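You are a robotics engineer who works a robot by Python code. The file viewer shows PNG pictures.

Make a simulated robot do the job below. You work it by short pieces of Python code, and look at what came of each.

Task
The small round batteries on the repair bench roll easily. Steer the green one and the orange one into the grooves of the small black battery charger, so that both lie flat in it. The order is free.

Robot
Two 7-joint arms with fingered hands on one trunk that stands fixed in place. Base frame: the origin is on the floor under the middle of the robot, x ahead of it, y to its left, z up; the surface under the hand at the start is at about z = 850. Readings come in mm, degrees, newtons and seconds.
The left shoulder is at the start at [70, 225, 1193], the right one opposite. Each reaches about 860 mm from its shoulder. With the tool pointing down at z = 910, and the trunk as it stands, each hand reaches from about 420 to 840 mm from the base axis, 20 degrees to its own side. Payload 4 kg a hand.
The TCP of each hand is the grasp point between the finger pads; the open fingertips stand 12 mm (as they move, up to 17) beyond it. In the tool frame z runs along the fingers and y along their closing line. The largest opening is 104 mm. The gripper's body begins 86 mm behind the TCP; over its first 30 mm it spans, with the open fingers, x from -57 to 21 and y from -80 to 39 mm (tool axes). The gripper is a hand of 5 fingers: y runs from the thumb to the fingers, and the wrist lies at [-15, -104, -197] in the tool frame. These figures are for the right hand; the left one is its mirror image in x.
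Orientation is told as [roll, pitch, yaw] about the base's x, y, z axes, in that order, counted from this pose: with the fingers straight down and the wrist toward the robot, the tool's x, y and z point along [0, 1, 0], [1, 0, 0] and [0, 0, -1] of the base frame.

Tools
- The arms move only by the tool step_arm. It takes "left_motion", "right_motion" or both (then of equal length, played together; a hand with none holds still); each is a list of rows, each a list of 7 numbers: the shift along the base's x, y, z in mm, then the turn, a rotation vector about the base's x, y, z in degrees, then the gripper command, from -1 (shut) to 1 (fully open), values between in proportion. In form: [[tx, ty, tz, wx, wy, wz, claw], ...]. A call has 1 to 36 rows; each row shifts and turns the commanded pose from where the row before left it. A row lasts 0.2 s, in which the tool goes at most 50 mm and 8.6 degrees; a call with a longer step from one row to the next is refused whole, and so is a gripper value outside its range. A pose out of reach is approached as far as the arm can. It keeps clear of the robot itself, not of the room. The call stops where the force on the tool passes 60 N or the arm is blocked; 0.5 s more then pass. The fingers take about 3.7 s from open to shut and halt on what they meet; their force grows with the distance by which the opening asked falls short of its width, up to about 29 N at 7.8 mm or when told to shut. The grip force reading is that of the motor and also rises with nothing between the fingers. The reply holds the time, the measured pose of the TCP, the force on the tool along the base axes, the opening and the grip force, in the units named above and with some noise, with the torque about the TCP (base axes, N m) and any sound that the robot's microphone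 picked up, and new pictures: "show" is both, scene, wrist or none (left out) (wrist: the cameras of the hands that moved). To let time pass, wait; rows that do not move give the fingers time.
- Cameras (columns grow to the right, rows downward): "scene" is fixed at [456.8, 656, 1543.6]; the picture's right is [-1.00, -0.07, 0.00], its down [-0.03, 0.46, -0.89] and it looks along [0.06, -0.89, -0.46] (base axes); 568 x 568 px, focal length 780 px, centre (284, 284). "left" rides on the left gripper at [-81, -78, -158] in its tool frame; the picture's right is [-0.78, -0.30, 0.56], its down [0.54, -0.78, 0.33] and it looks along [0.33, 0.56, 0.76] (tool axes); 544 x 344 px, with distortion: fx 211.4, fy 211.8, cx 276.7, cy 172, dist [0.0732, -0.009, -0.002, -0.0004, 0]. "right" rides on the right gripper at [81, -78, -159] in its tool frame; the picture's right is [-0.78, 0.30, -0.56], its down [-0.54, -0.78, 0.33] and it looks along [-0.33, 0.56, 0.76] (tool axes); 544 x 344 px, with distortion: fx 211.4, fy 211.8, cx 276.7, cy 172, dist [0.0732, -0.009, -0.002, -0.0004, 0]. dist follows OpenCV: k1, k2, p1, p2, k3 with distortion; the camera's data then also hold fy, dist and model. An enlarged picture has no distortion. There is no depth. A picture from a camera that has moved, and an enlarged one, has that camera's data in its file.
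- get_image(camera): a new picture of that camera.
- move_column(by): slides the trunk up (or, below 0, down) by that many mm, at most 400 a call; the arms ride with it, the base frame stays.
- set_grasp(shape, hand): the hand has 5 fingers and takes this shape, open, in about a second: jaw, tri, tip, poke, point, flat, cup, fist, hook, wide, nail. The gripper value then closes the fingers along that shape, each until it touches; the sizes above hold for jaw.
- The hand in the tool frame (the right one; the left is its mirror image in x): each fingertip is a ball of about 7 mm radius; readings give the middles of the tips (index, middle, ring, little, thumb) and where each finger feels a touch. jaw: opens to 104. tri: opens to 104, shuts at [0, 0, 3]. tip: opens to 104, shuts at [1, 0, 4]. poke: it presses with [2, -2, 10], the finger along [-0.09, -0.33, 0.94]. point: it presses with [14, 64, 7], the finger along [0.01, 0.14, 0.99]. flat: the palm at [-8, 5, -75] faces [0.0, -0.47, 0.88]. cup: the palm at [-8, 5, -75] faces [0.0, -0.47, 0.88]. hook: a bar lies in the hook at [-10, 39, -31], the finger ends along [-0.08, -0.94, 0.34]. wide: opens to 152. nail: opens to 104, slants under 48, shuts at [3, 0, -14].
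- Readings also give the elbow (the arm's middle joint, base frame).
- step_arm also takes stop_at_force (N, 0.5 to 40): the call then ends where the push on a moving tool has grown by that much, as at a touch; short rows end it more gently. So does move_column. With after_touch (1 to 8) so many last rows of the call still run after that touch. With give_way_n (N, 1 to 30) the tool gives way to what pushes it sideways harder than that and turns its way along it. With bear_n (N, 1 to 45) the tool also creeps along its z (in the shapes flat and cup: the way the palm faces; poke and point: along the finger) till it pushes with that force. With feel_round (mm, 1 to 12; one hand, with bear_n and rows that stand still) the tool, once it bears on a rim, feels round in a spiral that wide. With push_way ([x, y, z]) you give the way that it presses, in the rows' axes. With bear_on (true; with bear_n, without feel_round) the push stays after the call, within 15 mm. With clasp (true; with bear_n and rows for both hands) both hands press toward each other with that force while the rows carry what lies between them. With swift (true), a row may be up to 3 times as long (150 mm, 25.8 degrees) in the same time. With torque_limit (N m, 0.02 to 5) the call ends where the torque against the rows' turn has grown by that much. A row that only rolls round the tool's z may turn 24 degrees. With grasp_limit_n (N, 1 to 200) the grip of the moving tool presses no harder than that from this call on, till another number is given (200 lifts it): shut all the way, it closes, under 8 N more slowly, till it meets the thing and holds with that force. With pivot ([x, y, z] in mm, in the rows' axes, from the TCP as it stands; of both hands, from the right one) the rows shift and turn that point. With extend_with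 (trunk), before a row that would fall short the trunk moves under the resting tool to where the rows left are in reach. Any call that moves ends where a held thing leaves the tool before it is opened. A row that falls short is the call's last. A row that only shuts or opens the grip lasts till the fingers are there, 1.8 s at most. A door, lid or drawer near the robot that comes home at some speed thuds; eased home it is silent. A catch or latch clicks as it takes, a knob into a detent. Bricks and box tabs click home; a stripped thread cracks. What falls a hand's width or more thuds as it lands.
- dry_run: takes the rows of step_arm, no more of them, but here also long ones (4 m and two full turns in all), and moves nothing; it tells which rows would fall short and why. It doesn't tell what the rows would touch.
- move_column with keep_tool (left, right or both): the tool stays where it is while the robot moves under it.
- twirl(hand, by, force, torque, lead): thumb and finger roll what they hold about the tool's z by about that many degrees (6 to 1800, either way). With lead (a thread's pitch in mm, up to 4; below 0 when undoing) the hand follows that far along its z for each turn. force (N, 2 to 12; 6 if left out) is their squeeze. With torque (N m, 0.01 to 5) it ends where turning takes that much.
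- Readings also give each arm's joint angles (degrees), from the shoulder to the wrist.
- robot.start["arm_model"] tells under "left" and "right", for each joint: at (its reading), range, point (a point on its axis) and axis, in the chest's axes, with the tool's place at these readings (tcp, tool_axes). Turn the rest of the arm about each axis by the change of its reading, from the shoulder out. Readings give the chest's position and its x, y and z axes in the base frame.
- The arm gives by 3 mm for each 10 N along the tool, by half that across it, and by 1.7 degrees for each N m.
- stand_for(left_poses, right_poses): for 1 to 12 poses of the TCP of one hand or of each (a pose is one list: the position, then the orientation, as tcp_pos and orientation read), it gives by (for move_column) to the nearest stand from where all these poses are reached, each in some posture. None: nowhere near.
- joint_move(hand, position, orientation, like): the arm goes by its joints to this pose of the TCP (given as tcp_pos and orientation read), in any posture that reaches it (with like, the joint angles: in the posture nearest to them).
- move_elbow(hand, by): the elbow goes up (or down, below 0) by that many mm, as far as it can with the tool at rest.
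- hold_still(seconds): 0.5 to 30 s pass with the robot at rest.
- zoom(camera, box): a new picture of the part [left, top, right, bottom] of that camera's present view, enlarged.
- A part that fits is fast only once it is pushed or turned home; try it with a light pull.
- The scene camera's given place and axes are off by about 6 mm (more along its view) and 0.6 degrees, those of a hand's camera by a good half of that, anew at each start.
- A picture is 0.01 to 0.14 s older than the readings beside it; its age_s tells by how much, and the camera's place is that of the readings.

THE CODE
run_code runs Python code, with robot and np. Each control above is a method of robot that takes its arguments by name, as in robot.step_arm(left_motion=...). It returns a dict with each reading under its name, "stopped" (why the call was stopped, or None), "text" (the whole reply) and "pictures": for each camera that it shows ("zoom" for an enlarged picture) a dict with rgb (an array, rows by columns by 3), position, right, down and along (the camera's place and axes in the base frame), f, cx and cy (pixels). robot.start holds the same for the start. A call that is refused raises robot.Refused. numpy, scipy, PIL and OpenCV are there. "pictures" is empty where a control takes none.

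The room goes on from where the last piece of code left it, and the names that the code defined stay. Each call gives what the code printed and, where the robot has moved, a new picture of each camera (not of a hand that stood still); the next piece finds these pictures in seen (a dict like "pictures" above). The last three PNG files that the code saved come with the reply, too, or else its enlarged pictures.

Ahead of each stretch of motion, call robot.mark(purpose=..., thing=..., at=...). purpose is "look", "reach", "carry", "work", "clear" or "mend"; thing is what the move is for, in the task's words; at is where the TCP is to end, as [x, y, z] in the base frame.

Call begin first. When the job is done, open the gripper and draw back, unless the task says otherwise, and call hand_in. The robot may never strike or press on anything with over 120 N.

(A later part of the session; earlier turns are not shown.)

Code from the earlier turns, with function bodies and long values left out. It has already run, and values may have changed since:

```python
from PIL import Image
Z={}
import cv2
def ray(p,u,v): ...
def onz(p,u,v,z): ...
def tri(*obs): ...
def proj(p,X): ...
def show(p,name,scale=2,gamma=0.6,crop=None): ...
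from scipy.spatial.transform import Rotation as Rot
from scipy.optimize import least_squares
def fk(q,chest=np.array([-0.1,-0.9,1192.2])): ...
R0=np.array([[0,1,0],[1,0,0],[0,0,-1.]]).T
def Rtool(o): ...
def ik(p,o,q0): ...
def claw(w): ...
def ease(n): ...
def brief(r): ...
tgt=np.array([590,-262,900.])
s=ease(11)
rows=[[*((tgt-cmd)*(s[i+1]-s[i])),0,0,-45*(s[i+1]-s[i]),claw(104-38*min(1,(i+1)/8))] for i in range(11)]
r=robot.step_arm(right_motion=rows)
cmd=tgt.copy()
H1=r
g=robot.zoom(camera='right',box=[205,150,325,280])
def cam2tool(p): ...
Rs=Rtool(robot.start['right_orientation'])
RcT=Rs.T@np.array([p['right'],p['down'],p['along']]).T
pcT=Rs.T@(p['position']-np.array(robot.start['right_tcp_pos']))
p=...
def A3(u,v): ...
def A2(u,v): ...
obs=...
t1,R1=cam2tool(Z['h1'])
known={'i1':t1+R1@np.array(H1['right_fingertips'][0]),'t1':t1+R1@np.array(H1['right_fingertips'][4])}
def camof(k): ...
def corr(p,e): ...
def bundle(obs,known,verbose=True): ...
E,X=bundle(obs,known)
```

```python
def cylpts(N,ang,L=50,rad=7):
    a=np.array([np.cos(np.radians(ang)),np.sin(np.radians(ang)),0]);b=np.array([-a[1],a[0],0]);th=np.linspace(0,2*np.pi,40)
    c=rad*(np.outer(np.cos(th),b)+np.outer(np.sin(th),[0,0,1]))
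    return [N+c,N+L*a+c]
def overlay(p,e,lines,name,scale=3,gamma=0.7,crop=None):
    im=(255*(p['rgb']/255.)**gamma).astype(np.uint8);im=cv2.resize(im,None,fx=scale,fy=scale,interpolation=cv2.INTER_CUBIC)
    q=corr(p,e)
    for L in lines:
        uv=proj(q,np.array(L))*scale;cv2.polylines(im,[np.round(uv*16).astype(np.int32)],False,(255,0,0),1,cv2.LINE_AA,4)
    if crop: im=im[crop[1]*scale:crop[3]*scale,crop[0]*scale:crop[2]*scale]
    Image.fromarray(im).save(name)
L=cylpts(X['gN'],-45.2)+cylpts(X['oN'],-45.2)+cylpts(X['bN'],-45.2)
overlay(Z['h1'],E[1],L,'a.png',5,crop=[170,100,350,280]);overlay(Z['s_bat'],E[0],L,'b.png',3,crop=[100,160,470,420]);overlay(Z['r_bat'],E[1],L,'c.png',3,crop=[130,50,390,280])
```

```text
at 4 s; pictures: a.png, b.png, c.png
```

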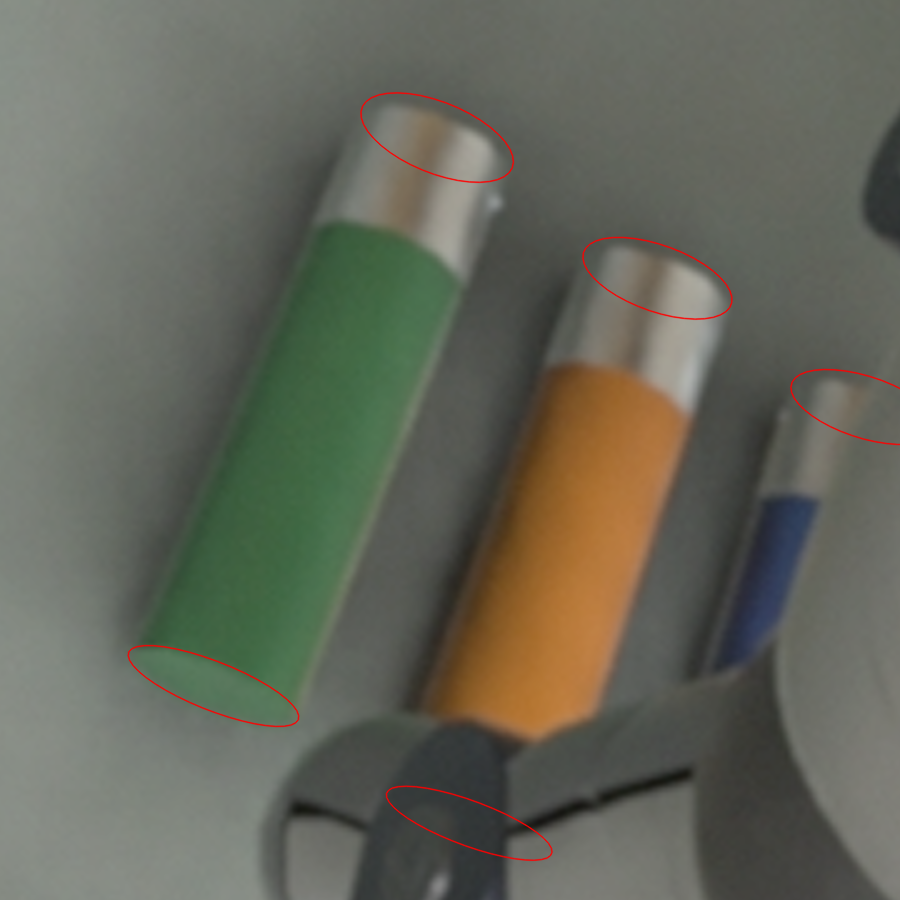

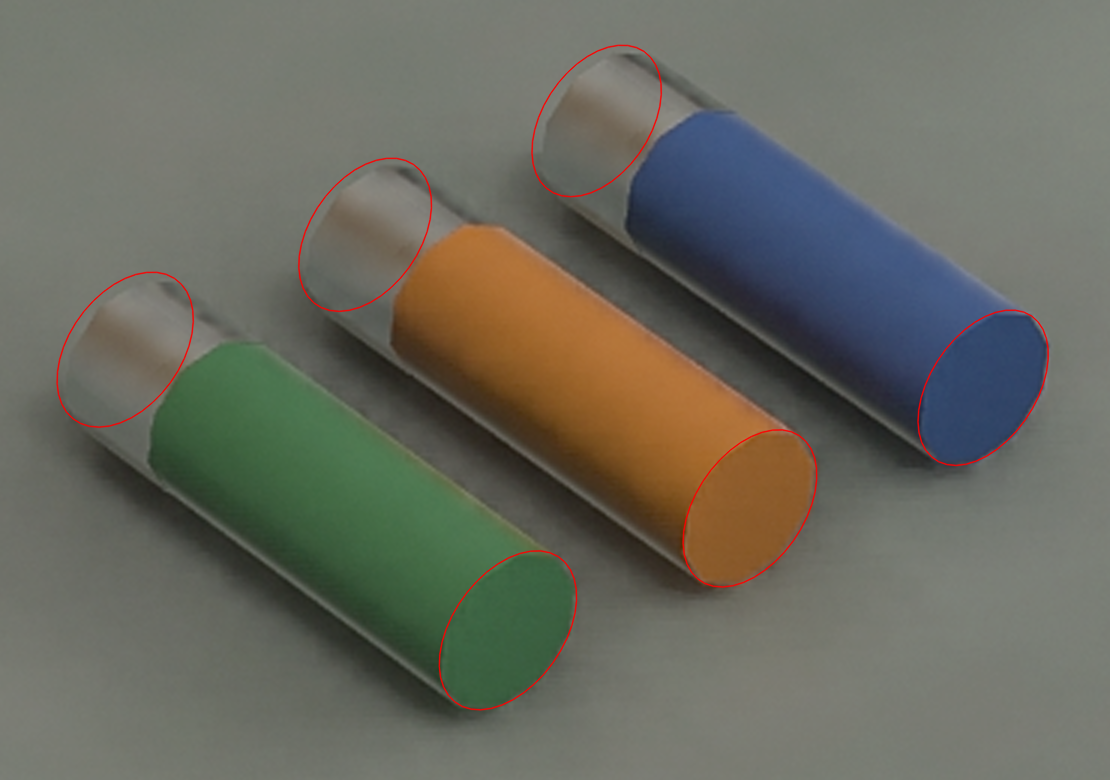

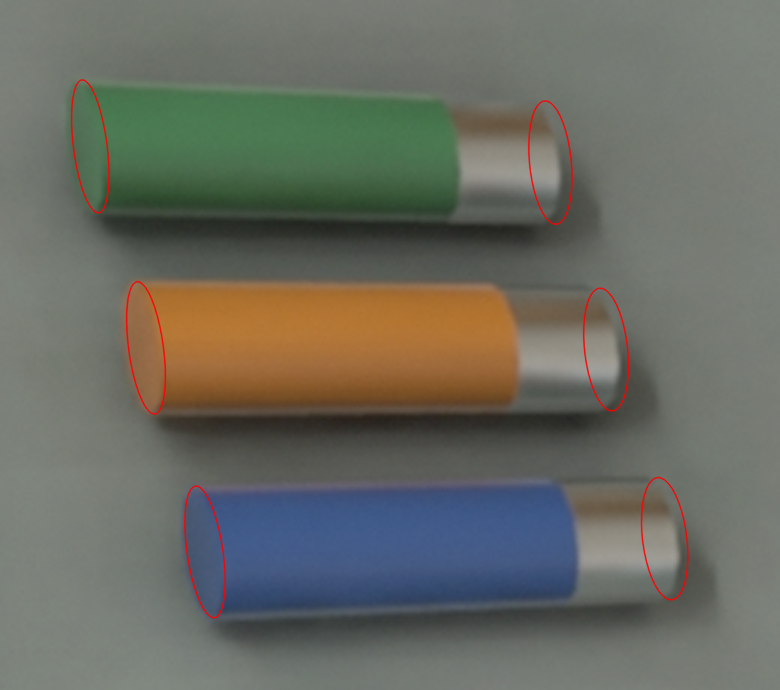

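```python
def move(d,n,w0,w1=None,rot=(0,0,0),hold=0,**kw):
    s=ease(n);w1=w0 if w1 is None else w1
    rows=[[*(np.array(d,float)*(s[i+1]-s[i])),*(np.array(rot,float)*(s[i+1]-s[i])),claw(w0+(w1-w0)*(i+1)/n)] for i in range(n)]
    rows+=[[0,0,0,0,0,0,claw(w1)]]*hold
    return robot.step_arm(right_motion=rows,**kw)
robot.mark(purpose='reach',thing='green battery',at=[587,-261.7,862.5])
r=move([-2.3,-1.2,-38.5],6,62,rot=(0,0,-0.8));brief(r)
```

```text
stopped None
time_s 5.1
right_tcp_pos [586.2, -261.8, 862.9]
right_orientation [0.0, 0.3, -45.8]
right_wrist_force [0.2, -0.1, 0.2]
right_torque [-0.01, 0.0, -0.01]
right_opening 62.3
right_grip_force 0.1
right_shape tip
right_fingertips [[0.4, 37.8, 4.1], [-9.2, -3.7, -46.8], [-24.3, -7.0, -54.8], [-36.4, -7.8, -62.0], [0.3, -39.4, 1.8]]
right_joint angles [39.2, 30.4, -40.5, 97.2, 10.5, -102.2, 76.3]
right_elbow [266.4, -378.5, 978.1]
chest position [0.0, -0.8, 1192.5]
at 5 s; pictures: scene, right
```

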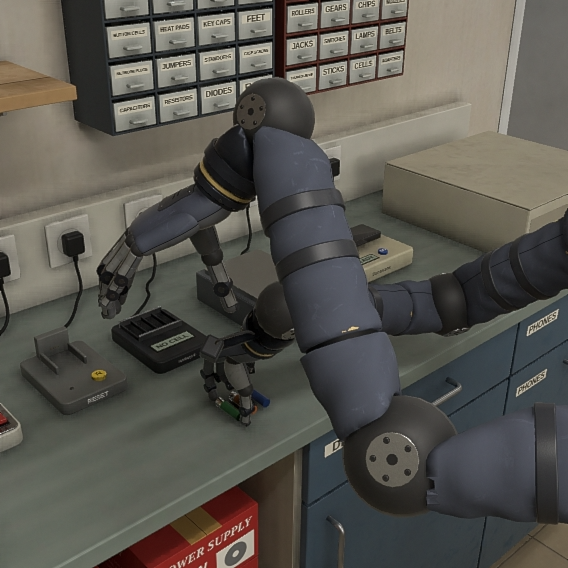

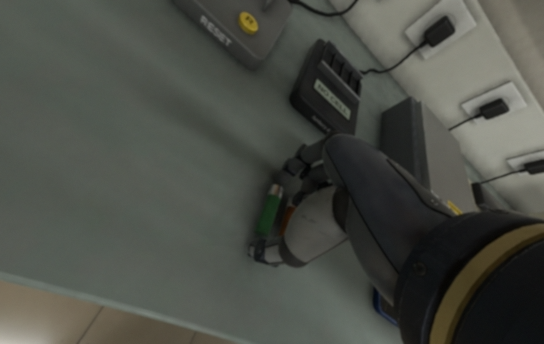

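```python
def look(tag,sbox,hbox=[225,145,335,285]):
    Z['h'+tag]=robot.zoom(camera='right',box=hbox)['pictures']['zoom'];Z['s'+tag]=robot.zoom(camera='scene',box=sbox)['pictures']['zoom']
    t,R=cam2tool(Z['h'+tag]);print('tcp',t,Rot.from_matrix(R@R0.T).as_euler('xyz',degrees=True))
    show(Z['h'+tag],'a.png',3,0.7,[100,0,444,346]);show(Z['s'+tag],'b.png',2,0.7);return t,R
t,R=look('2',[185,350,280,445])
```

```text
tcp [ 585.76 -263.36  862.46] [ -0.09   0.17 -45.89]
at 5 s; pictures: a.png, b.png
```

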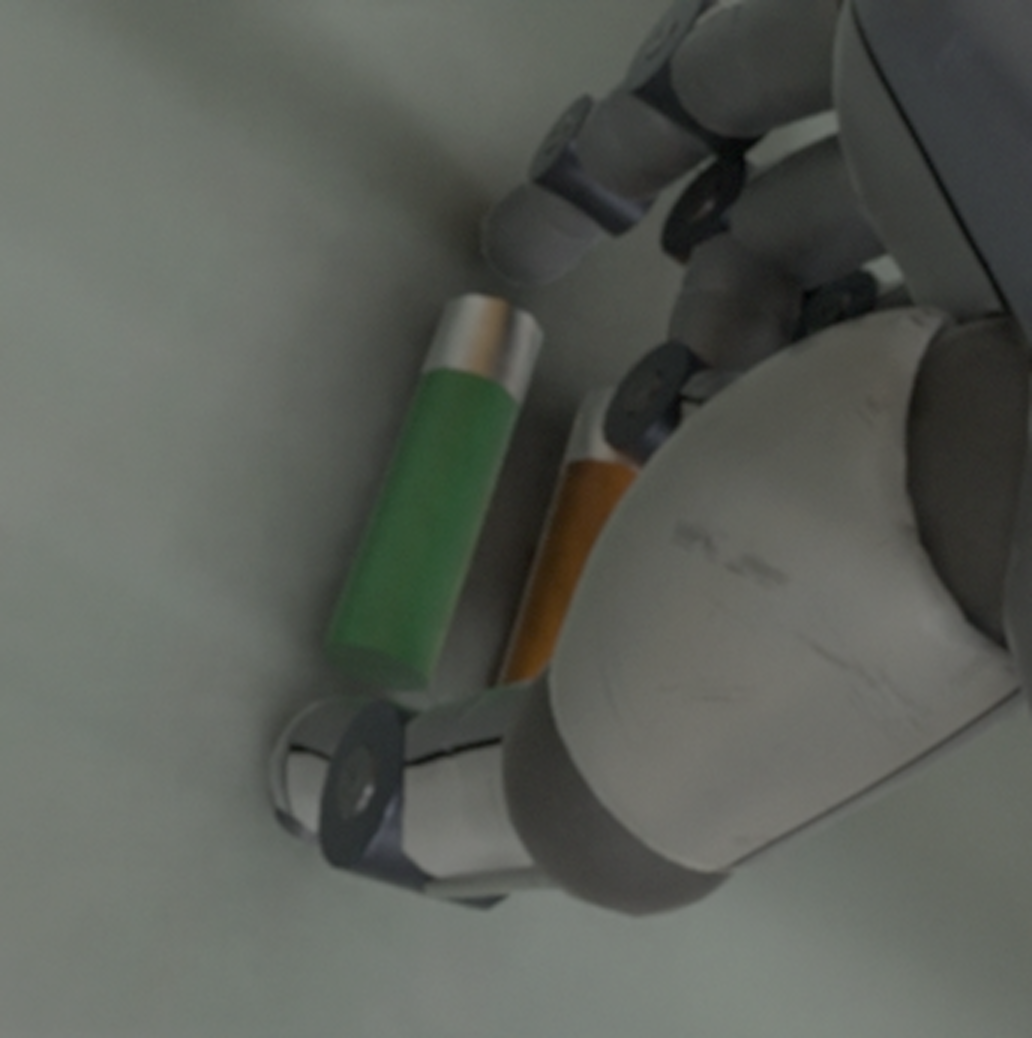

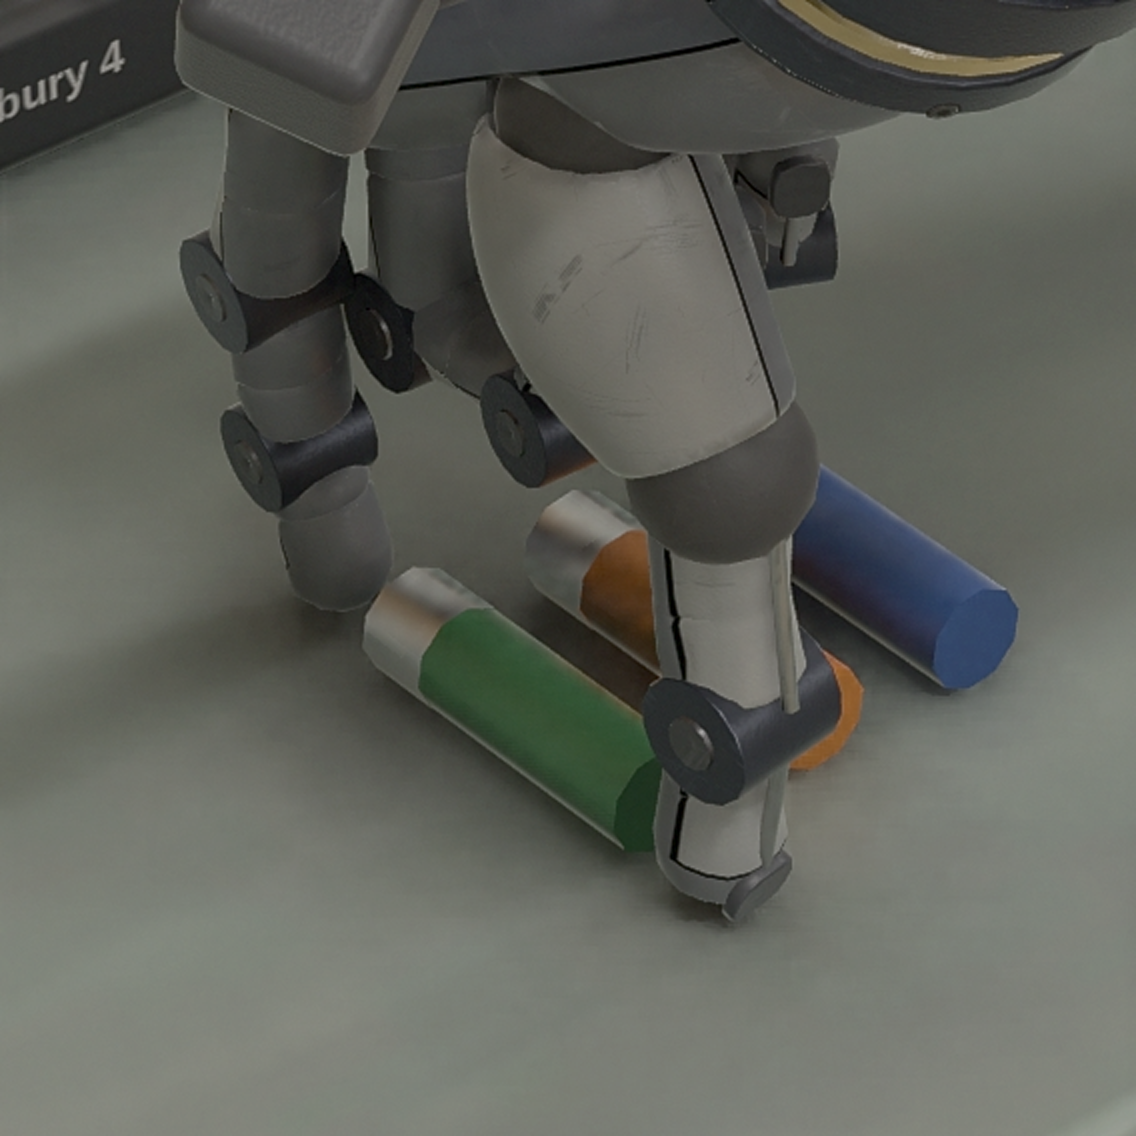

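```python
ax=np.array([np.cos(np.radians(-45.3)),np.sin(np.radians(-45.3)),0]);lat=np.array([-ax[1],ax[0],0]);B=np.array([ax,lat,[0,0,1]])
G=X['gN']+24.5*ax;O=X['oN']+24.5*ax;print(G,O)
h=corr(Z['h2'],E[1]);s_=corr(Z['s2'],E[0])
print('gN pred',proj(h,X['gN']),A3(380,668))
for n,a,b in [('index',(528,237),(338,561)),('thumb',(342,768),(720,838))]:
    P,e=tri((h,*A3(*a)),(s_,*A2(*b)));print(n,P,e,B@(P-G))
for i in (0,4): print(B@(t+R@np.array(r['right_fingertips'][i])-G))
C=(X['nl']+X['nr']+X['fl']+X['fr'])/4;print(C,[B@(X[n]-C) for n in('nl','nr','fl','fr')])
```

```text
[ 587.22 -261.48  855.81] [ 569.48 -278.96  855.49]
gN pred [218.01 217.68] (226.66666666666669, 222.66666666666666)
index [ 614.33 -295.45  851.78] [1.24 1.24] [43.21 -4.63 -4.04]
thumb [ 560.44 -235.87  857.69] [1.45 1.45] [-37.04  -1.03   1.87]
[38.09 -2.36  2.43]
[-39.09  -1.66   4.96]
[ 741.29 -457.16  884.51] [array([-30.51,  41.  ,   0.57]), array([-29.82, -41.28,  -0.55]), array([29.88, 41.08,  0.39]), array([ 30.45, -40.79,  -0.4 ])]
at 5 s; pictures: none, as the robot has not moved
```

```python
def ball(p,P,rad):
    th=np.linspace(0,2*np.pi,40);d=P-p['position'];d/=np.linalg.norm(d);a=np.cross(d,[0,0,1]);a/=np.linalg.norm(a);b=np.cross(d,a)
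    return P+rad*(np.outer(np.cos(th),a)+np.outer(np.sin(th),b))
print({a:(b if a!='rgb' else b.shape) for a,b in Z['h2'].items()})
Z['h2b']=robot.zoom(camera='right',box=[205,150,325,280])['pictures']['zoom']
print({a:(b if a!='rgb' else b.shape) for a,b in Z['h2b'].items()})
I=t+R@np.array(r['right_fingertips'][0]);T=t+R@np.array(r['right_fingertips'][4])
L=cylpts(X['gN'],-45.3,49)+cylpts(X['oN'],-45.3,49)
overlay(Z['h2'],E[1],L+[ball(Z['h2'],I,7),ball(Z['h2'],T,8)],'a.png',3,crop=[100,0,444,346])
overlay(Z['h2b'],E[1],L+[ball(Z['h2'],I,7),ball(Z['h2'],T,8)],'b.png',3,crop=[100,0,444,346])
overlay(Z['s2'],E[0],L+[ball(Z['s2'],I,7),ball(Z['s2'],T,8)],'c.png',2)
```

```text
{'position': array([ 590. , -150.3, 1021.8]), 'right': array([-0.35, -0.75,  0.56]), 'down': array([-0.93,  0.19, -0.33]), 'along': array([ 0.14, -0.63, -0.76]), 'f': 530.2, 'cx': 263.7, 'cy': 67.3, 'age_s': 0.105, 'rgb': (346, 544, 3)}
{'position': array([ 590. , -150.3, 1021.8]), 'right': array([-0.35, -0.75,  0.56]), 'down': array([-0.93,  0.19, -0.33]), 'along': array([ 0.14, -0.63, -0.76]), 'f': 570.3, 'cx': 302.9, 'cy': 59.1, 'age_s': 0.105, 'rgb': (346, 544, 3)}
at 5 s; pictures: a.png, b.png, c.png
```

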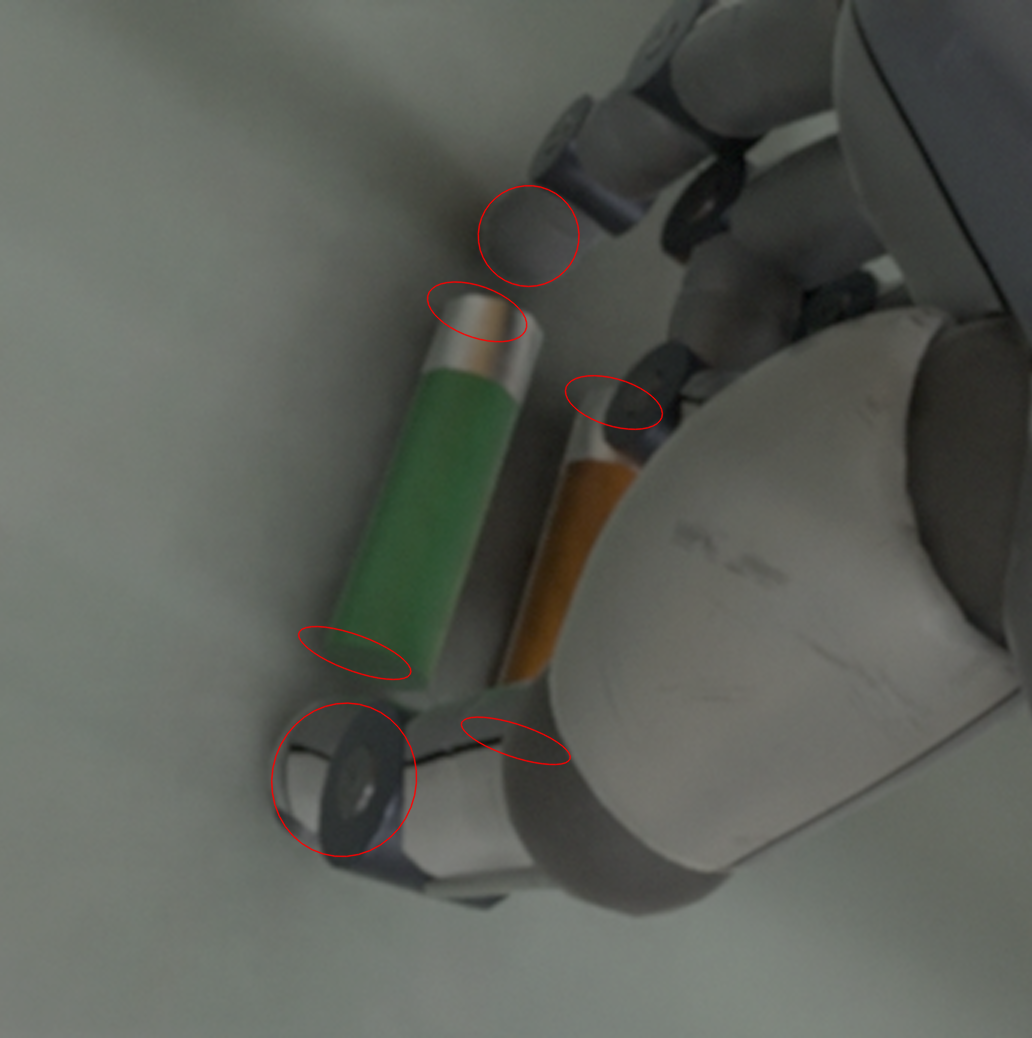

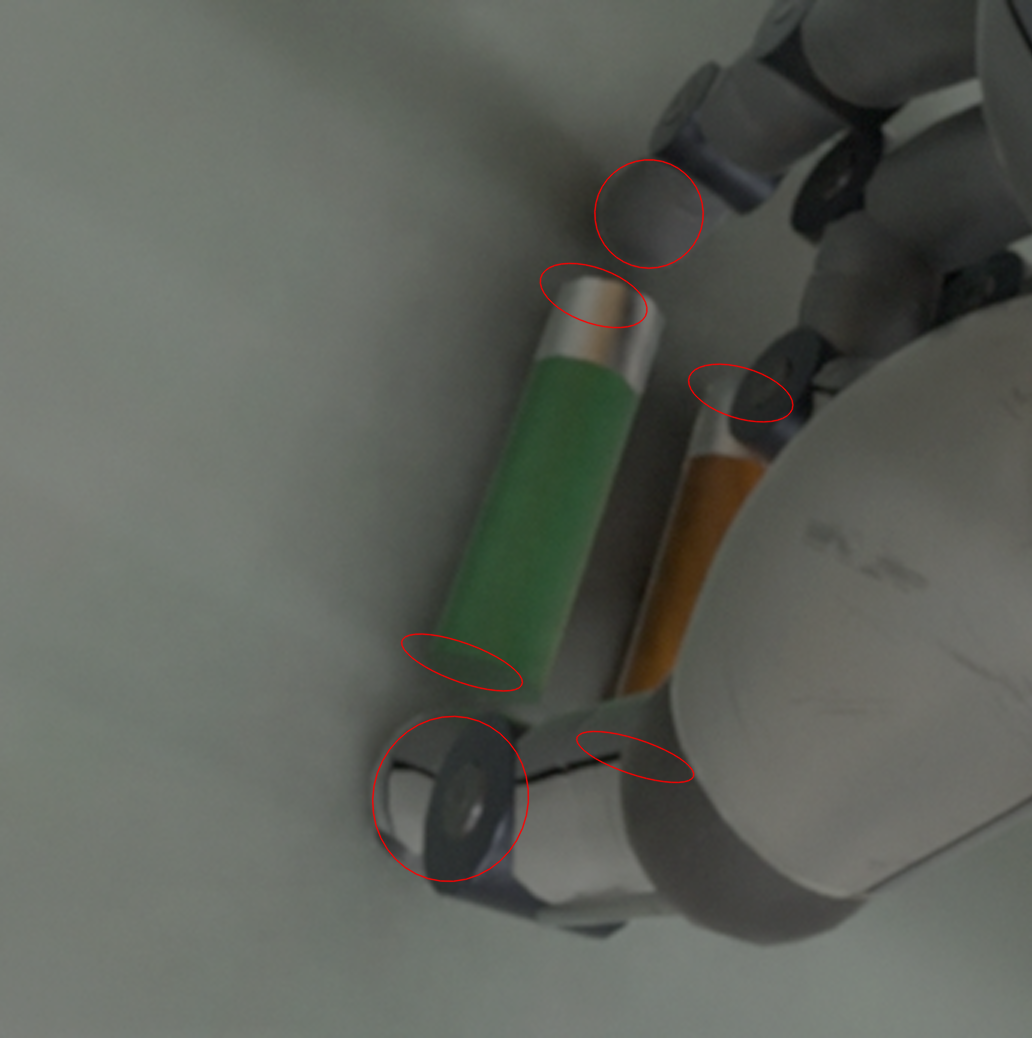

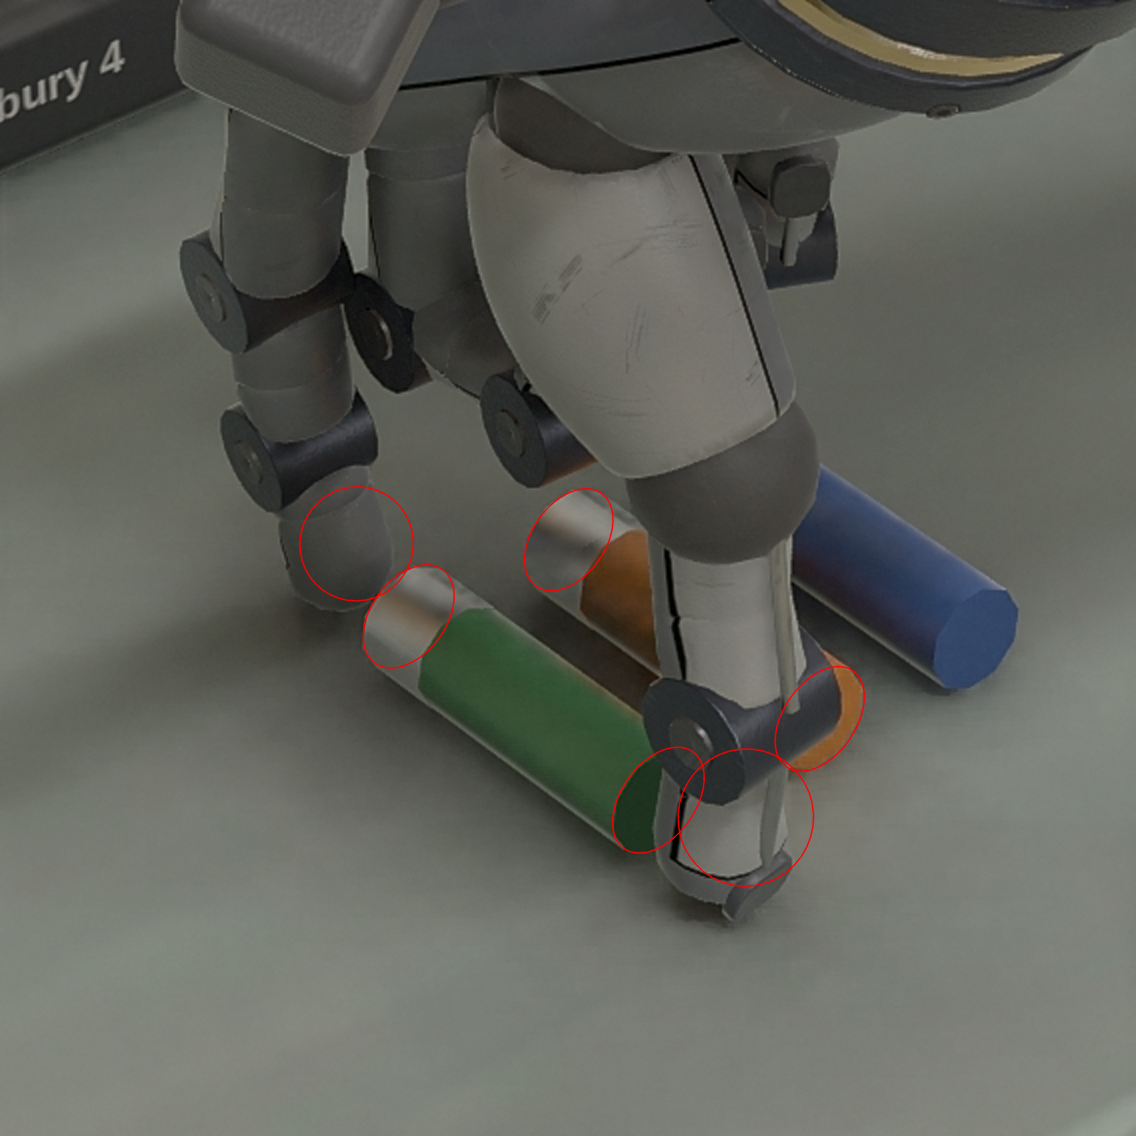

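```python
r=robot.hold_still(seconds=0.5);brief(r)
t,R=look('3',[185,350,280,445])
Z['h3c']=robot.zoom(camera='right',box=[280,35,375,135])['pictures']['zoom']
I=t+R@np.array(r['right_fingertips'][0]);T=t+R@np.array(r['right_fingertips'][4])
overlay(Z['h3'],E[1],L+[ball(Z['h3'],I,7),ball(Z['h3'],T,8)],'a.png',3,crop=[100,0,444,346])
overlay(Z['h3c'],E[1],[[X[n] for n in('nl','nr','fr','fl','nl')],[X[n] for n in('l2','l1','l3')]],'b.png',3,crop=[100,0,444,346])
overlay(Z['s3'],E[0],L+[ball(Z['s3'],I,7),ball(Z['s3'],T,8)],'c.png',2)
```

```text
stopped None
time_s 5.6
right_tcp_pos [586.1, -261.8, 863.1]
right_orientation [0.0, 0.3, -45.8]
right_wrist_force [0.6, -0.6, -0.4]
right_mean force [0.31, -0.23, 0.31]
right_torque [0.0, -0.04, -0.03]
right_opening 62.3
right_grip_force 0.1
right_shape tip
right_fingertips [[0.4, 37.8, 4.1], [-9.2, -3.7, -46.8], [-24.3, -7.0, -54.8], [-36.4, -7.8, -62.0], [0.3, -39.4, 1.8]]
right_joint angles [39.2, 30.4, -40.5, 97.2, 10.5, -102.2, 76.3]
right_elbow [266.4, -378.5, 978.1]
chest position [-0.1, -0.8, 1192.5]
tcp [ 585.66 -263.36  862.64] [ -0.08   0.18 -45.89]
at 6 s; pictures: scene, a.png, b.png, c.png
```

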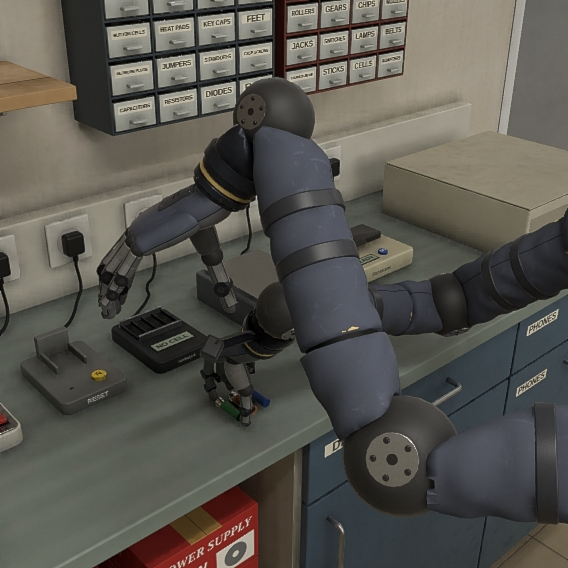

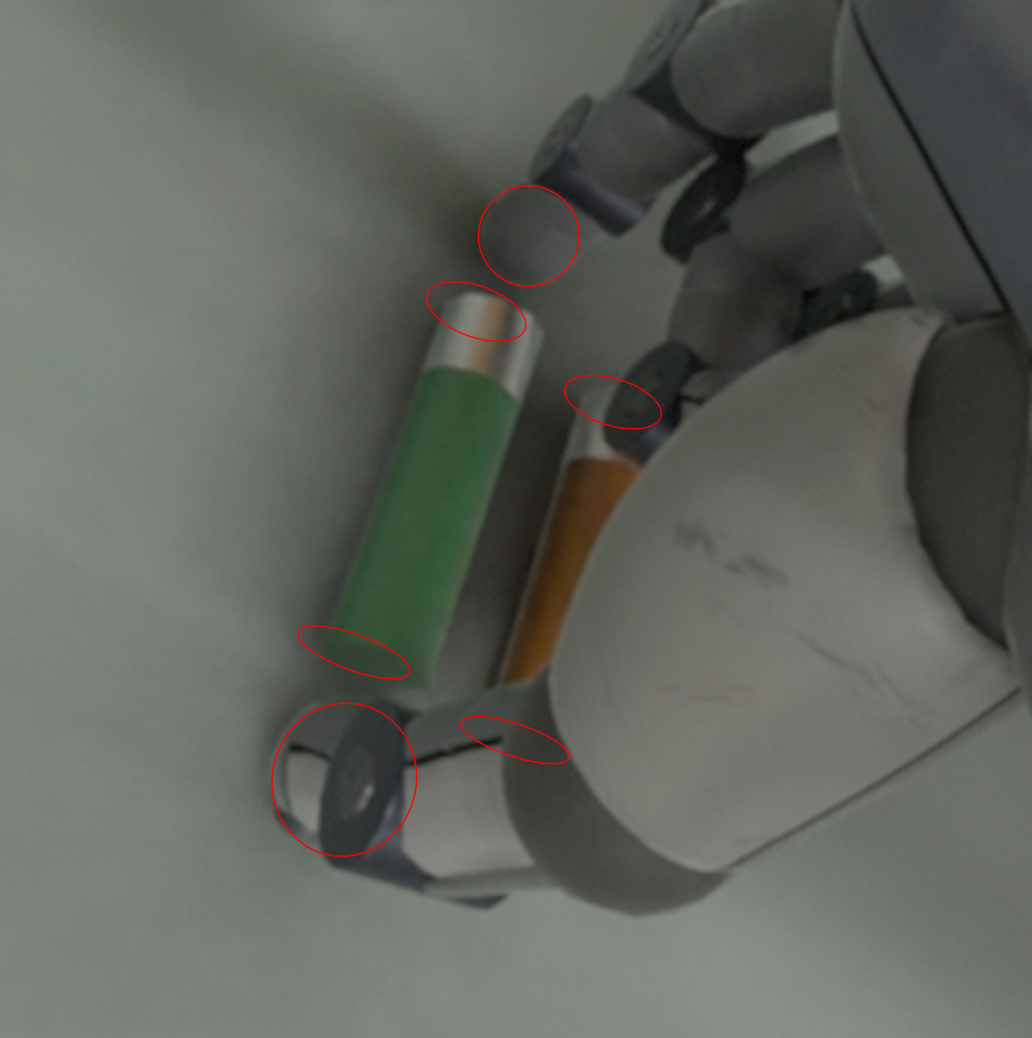

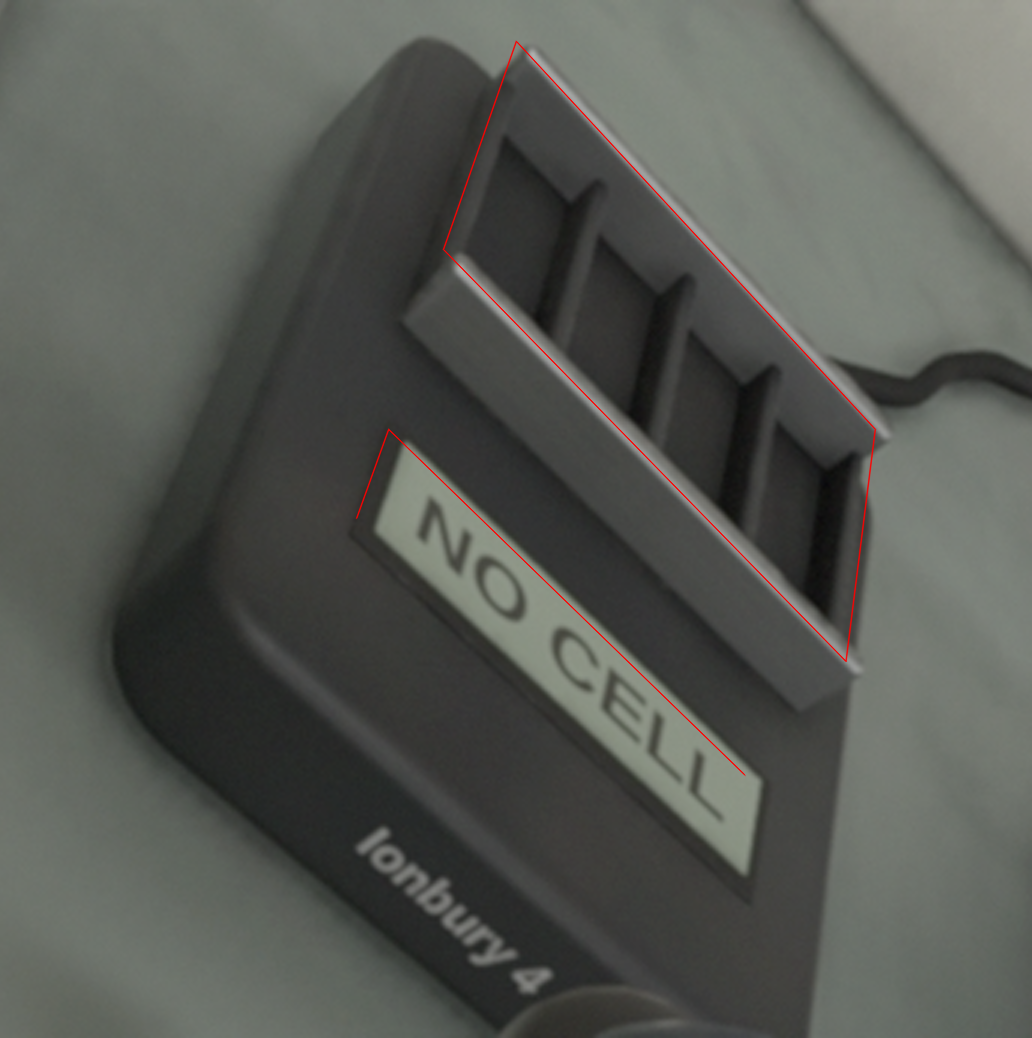

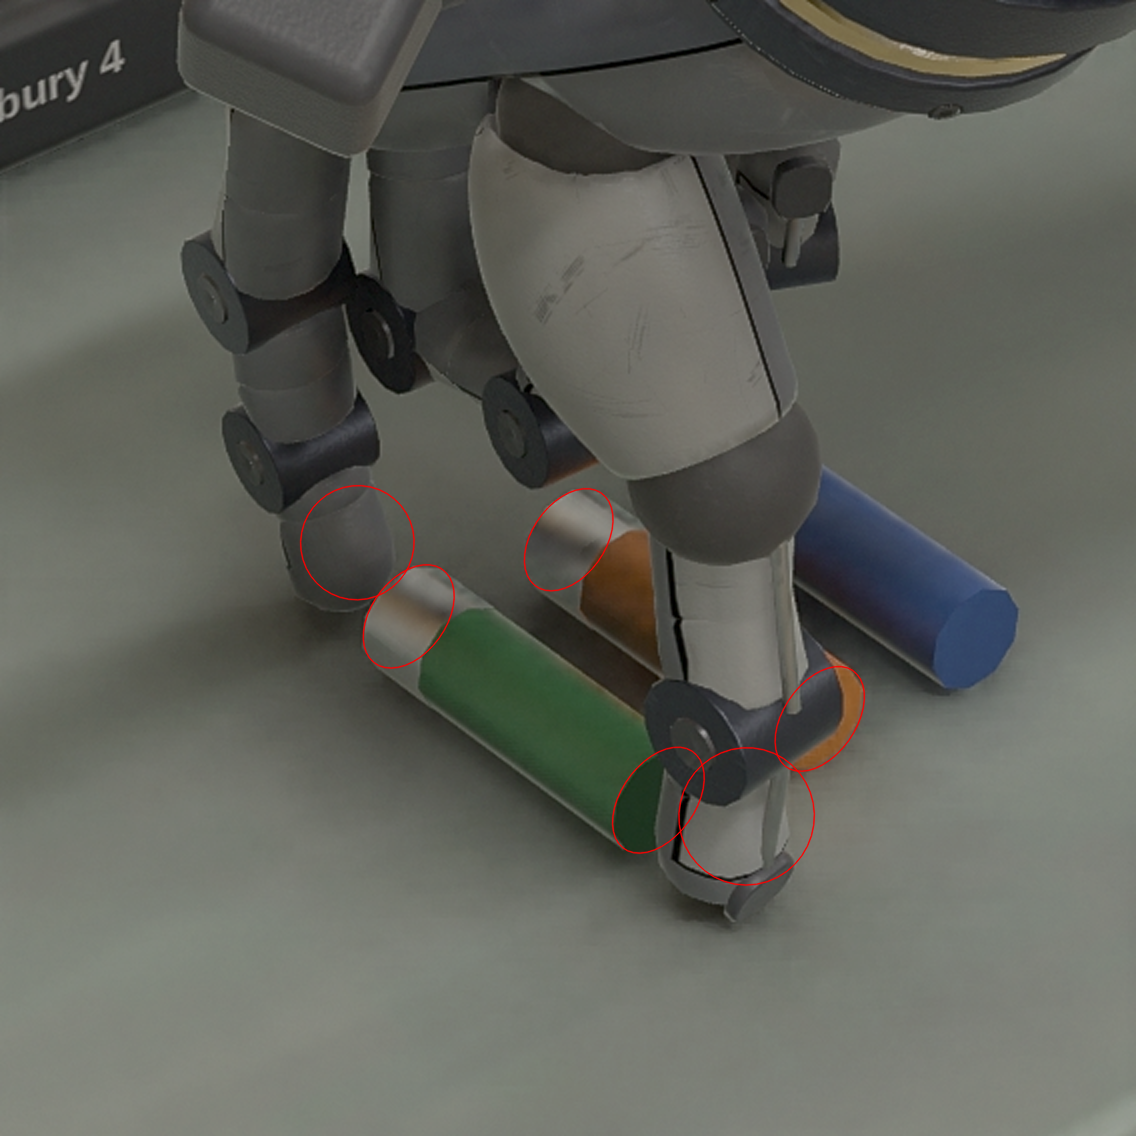

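```python
H3=r
poses={'0':robot.start,'1':H1,'3':H3}
poseof={'r_bat':'0','r_g':'0','h1':'1','h1c':'1','h3':'3','h3c':'3'}
obs+=[('gN','h3',*A3(379,665)),('i3','h3',*A3(528,237)),('t3','h3',*A3(342,770)),('i3','s3',*A2(340,561)),('t3','s3',*A2(722,840)),
('nl','h3c',*A3(458,260)),('nr','h3c',*A3(859,669)),('fl','h3c',*A3(529,50)),('fr','h3c',*A3(888,436)),('l1','h3c',*A3(405,440)),('l2','h3c',*A3(374,529)),('l3','h3c',*A3(763,783))]
def bundle2(verbose=True):
    names=sorted({o[0] for o in obs if not(o[0][0] in 'it' and o[0][1:] in poses)});pk=list(poses)
    X0=np.array([X[n] if n in X else tri(*[(Z[o[1]],o[2],o[3]) for o in obs if o[0]==n])[0] for n in names])
    sig=np.array([[4,4,8,.4,.4,.4],[2,2,3,.3,.3,.3],[3,3,3,.3,.3,.3]]);sp=np.array([.7,.7,.7,.12,.12,.12]);m=18+6*len(pk)
    def unpack(x):
        E=x[:18].reshape(3,6);D=x[18:m].reshape(-1,6);P=dict(zip(names,x[m:].reshape(-1,3)));TP={};cams={}
        for k,d in zip(pk,D):
            rd=poses[k];t=np.array(rd['right_tcp_pos'])+d[:3];R=Rot.from_rotvec(np.radians(d[3:])).as_matrix()@Rtool(rd['right_orientation']);TP[k]=(t,R)
            P['i'+k]=t+R@np.array(rd['right_fingertips'][0]);P['t'+k]=t+R@np.array(rd['right_fingertips'][4])
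        for k in {o[1] for o in obs}:
            p=dict(Z[k])
            if k in poseof:
                t,R=TP[poseof[k]];p['position']=t+R@pcT;p['right'],p['down'],p['along']=(R@RcT).T
            cams[k]=corr(p,E[camof(k)])
        return E,D,P,TP,cams
    def f(x):
        E,D,P,TP,cams=unpack(x);res=[]
        for n,k,u,v in obs:
            p=cams[k];d=(P[n]-p['position'])@p['along'];res+=list((proj(p,P[n])-[u,v])*d/p['f']/0.35)
        return np.r_[res,(E/sig).ravel(),(D/sp).ravel()]
    s=least_squares(f,np.r_[np.zeros(m),X0.ravel()]);out=unpack(s.x)
    rr=s.fun[:2*len(obs)].reshape(-1,2)*0.35;print('rms',np.sqrt((rr**2).mean()),[(o[:2],x) for o,x in zip(obs,rr) if np.linalg.norm(x)>0.7])
    if verbose: print(out[0]);print(out[1])
    return out
E,D,X,TP,cams=bundle2()
for n in X: print(n,X[n])
G=X['gN']+24.5*ax;O=X['oN']+24.5*ax;print(G,O,B@(X['i3']-G),B@(X['t3']-G))
C=(X['nl']+X['nr']+X['fl']+X['fr'])/4;print(C,[B@(X[n]-C) for n in('nl','nr','fl','fr')])
L=cylpts(X['gN'],-45.3,49)+cylpts(X['oN'],-45.3,49)
overlay(cams['h3'],np.zeros(6),L+[ball(cams['h3'],X['i3'],6.5),ball(cams['h3'],X['t3'],8)],'a.png',3,crop=[100,0,444,346])
overlay(cams['s3'],np.zeros(6),L+[ball(cams['s3'],X['i3'],6.5),ball(cams['s3'],X['t3'],8)],'b.png',2)
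```

```text
rms 0.14809055637338484 []
[[ 0.82 -0.85  2.59 -0.11  0.48 -0.35]
 [ 0.68  2.47 -6.87  0.1   0.16 -0.3 ]
 [ 0.63  3.31 -1.39 -0.2   0.12  0.19]]
[[ 0.15 -0.28 -0.14 -0.04  0.01 -0.04]
 [ 0.14 -0.33  1.34  0.02 -0.03  0.11]
 [-0.08  0.6  -1.19 -0.05 -0.03 -0.1 ]]
bN [ 532.64 -278.54  857.06]
fl [ 791.51 -447.84  885.07]
fr [ 733.81 -506.26  884.54]
gN [ 567.71 -243.27  857.28]
l1 [ 727.84 -393.18  875.43]
l2 [ 713.55 -378.87  875.37]
l3 [ 678.18 -443.    875.06]
nl [ 748.54 -405.09  885.46]
nr [ 690.69 -463.84  884.59]
oN [ 550.11 -260.81  857.1 ]
i0 [ 445.66 -422.02 1080.05]
t0 [ 328.66 -428.14 1080.16]
i1 [ 615.92 -287.07  898.03]
t1 [ 558.39 -231.04  899.35]
i3 [ 612.6  -288.06  857.65]
t3 [ 558.81 -232.69  860.28]
[ 584.94 -260.69  857.28] [ 567.34 -278.23  857.1 ] [38.91  0.4   0.37] [-38.28   1.12   3.  ]
[ 741.14 -455.76  884.91] [array([-30.81,  40.9 ,   0.55]), array([-29.74, -41.54,  -0.33]), array([29.81, 41.37,  0.15]), array([ 30.74, -40.73,  -0.37])]
at 6 s; pictures: a.png, b.png
```

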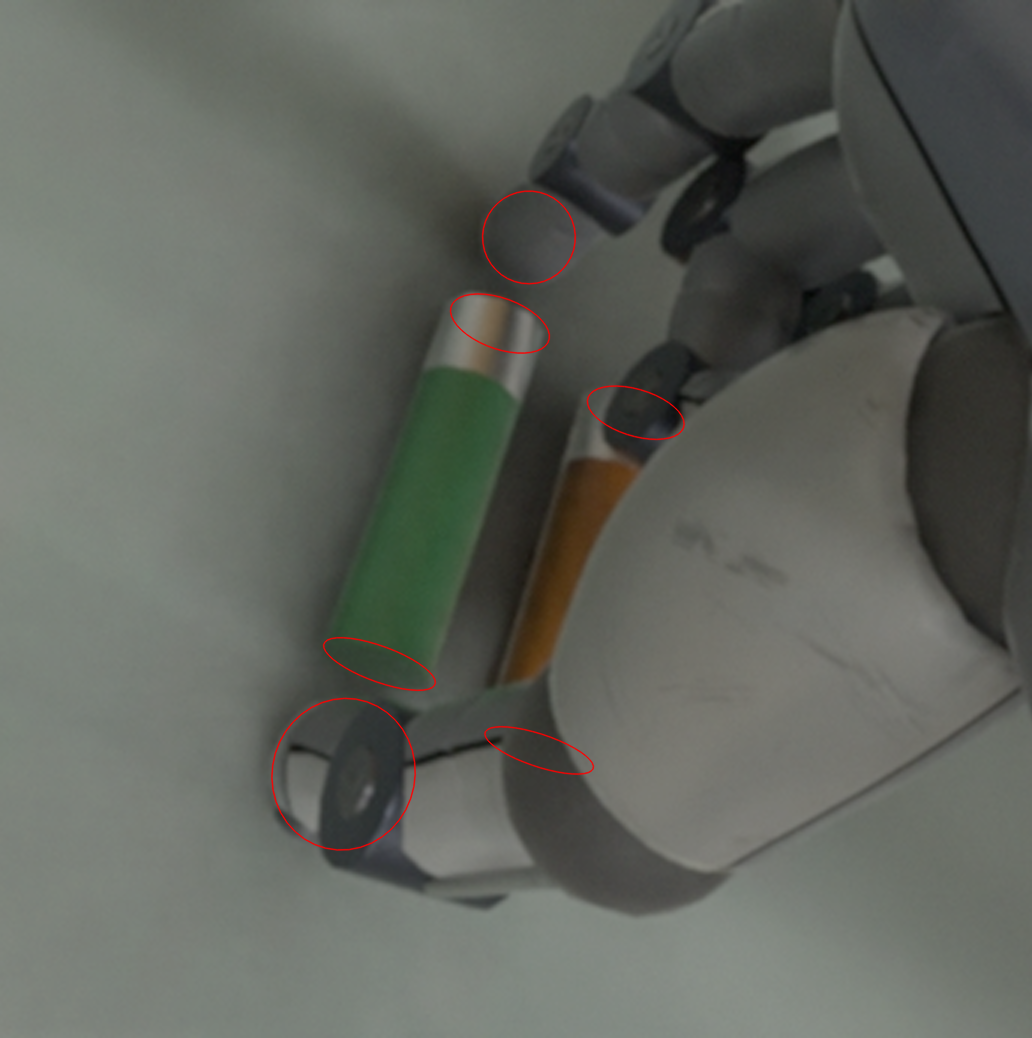

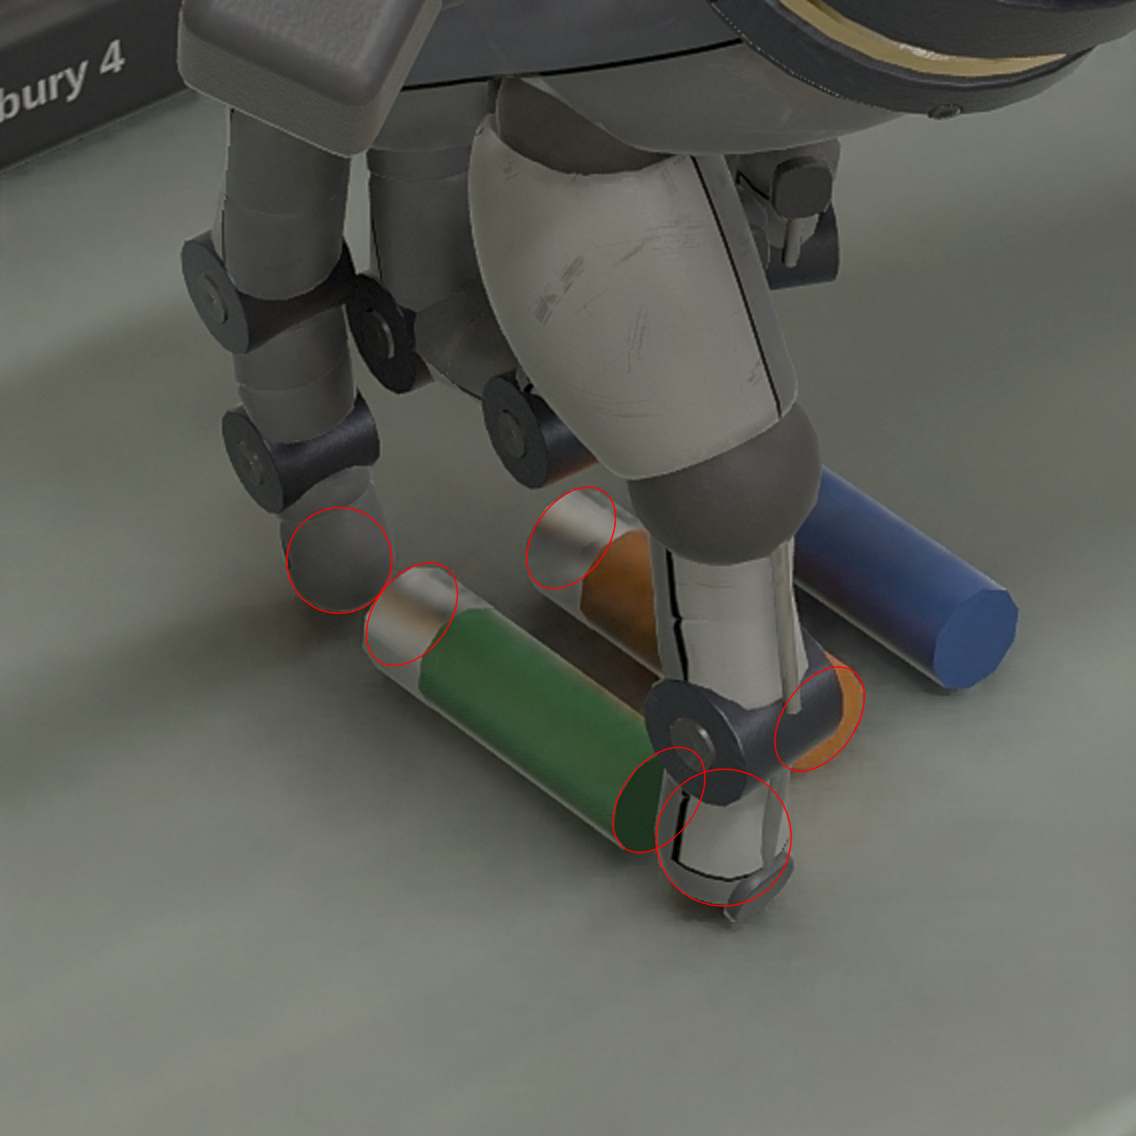

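```python
robot.mark(purpose='reach',thing='green battery',at=[585.8,-262.1,864])
r=robot.step_arm(right_motion=[[-0.3,-0.3,1.0,0,0,0,claw(56)],[0,0,0,0,0,0,-1],[0,0,0,0,0,0,-1]],grasp_limit_n=6);print(r['text'][r['text'].find('right_tcp'):])
H4=r
t,R=look('4',[185,350,280,445])
```

```text
right_tcp_pos: [587.3, -261.7, 862.7]
right_orientation: [0.0, 0.3, -45.8]
right_wrist_force: [0.6, 0.8, 0.6]
right_mean force: [0.02, -0.29, -0.1]
right_torque: [-0.01, 0.02, 0.01]
right_opening: 43.7
right_grip_force: 5.9
right_shape: tip
right_fingertips: [[-0.3, 26.9, 4.6], [-8.8, -4.6, -55.1], [-25.2, -6.4, -61.7], [-36.1, -6.5, -68.9], [0.6, -31.5, 3.1]]
right_touch: [[-1.0, 21.5, 4.4], -, -, -, [-0.4, -27.2, 3.4]]
right_joint angles: [39.3, 30.4, -40.4, 97.3, 10.6, -102.3, 76.2]
right_elbow: [262.8, -382.3, 977.5]
right joints allow a turn about the tool's z of: [20.0, -230.0]
trunk travel left (down, up): [-688.0, 252.0]
chest position: [-0.1, -0.7, 1192.5]
chest axes: [[1.0, 0.0, -0.0002], [0.0, 1.0, 0.0001], [0.0002, -0.0001, 1.0]]
tcp [ 585.64 -263.22  862.06] [  0.01   0.15 -45.87]
at 7 s; pictures: scene, right, a.png, b.png
```

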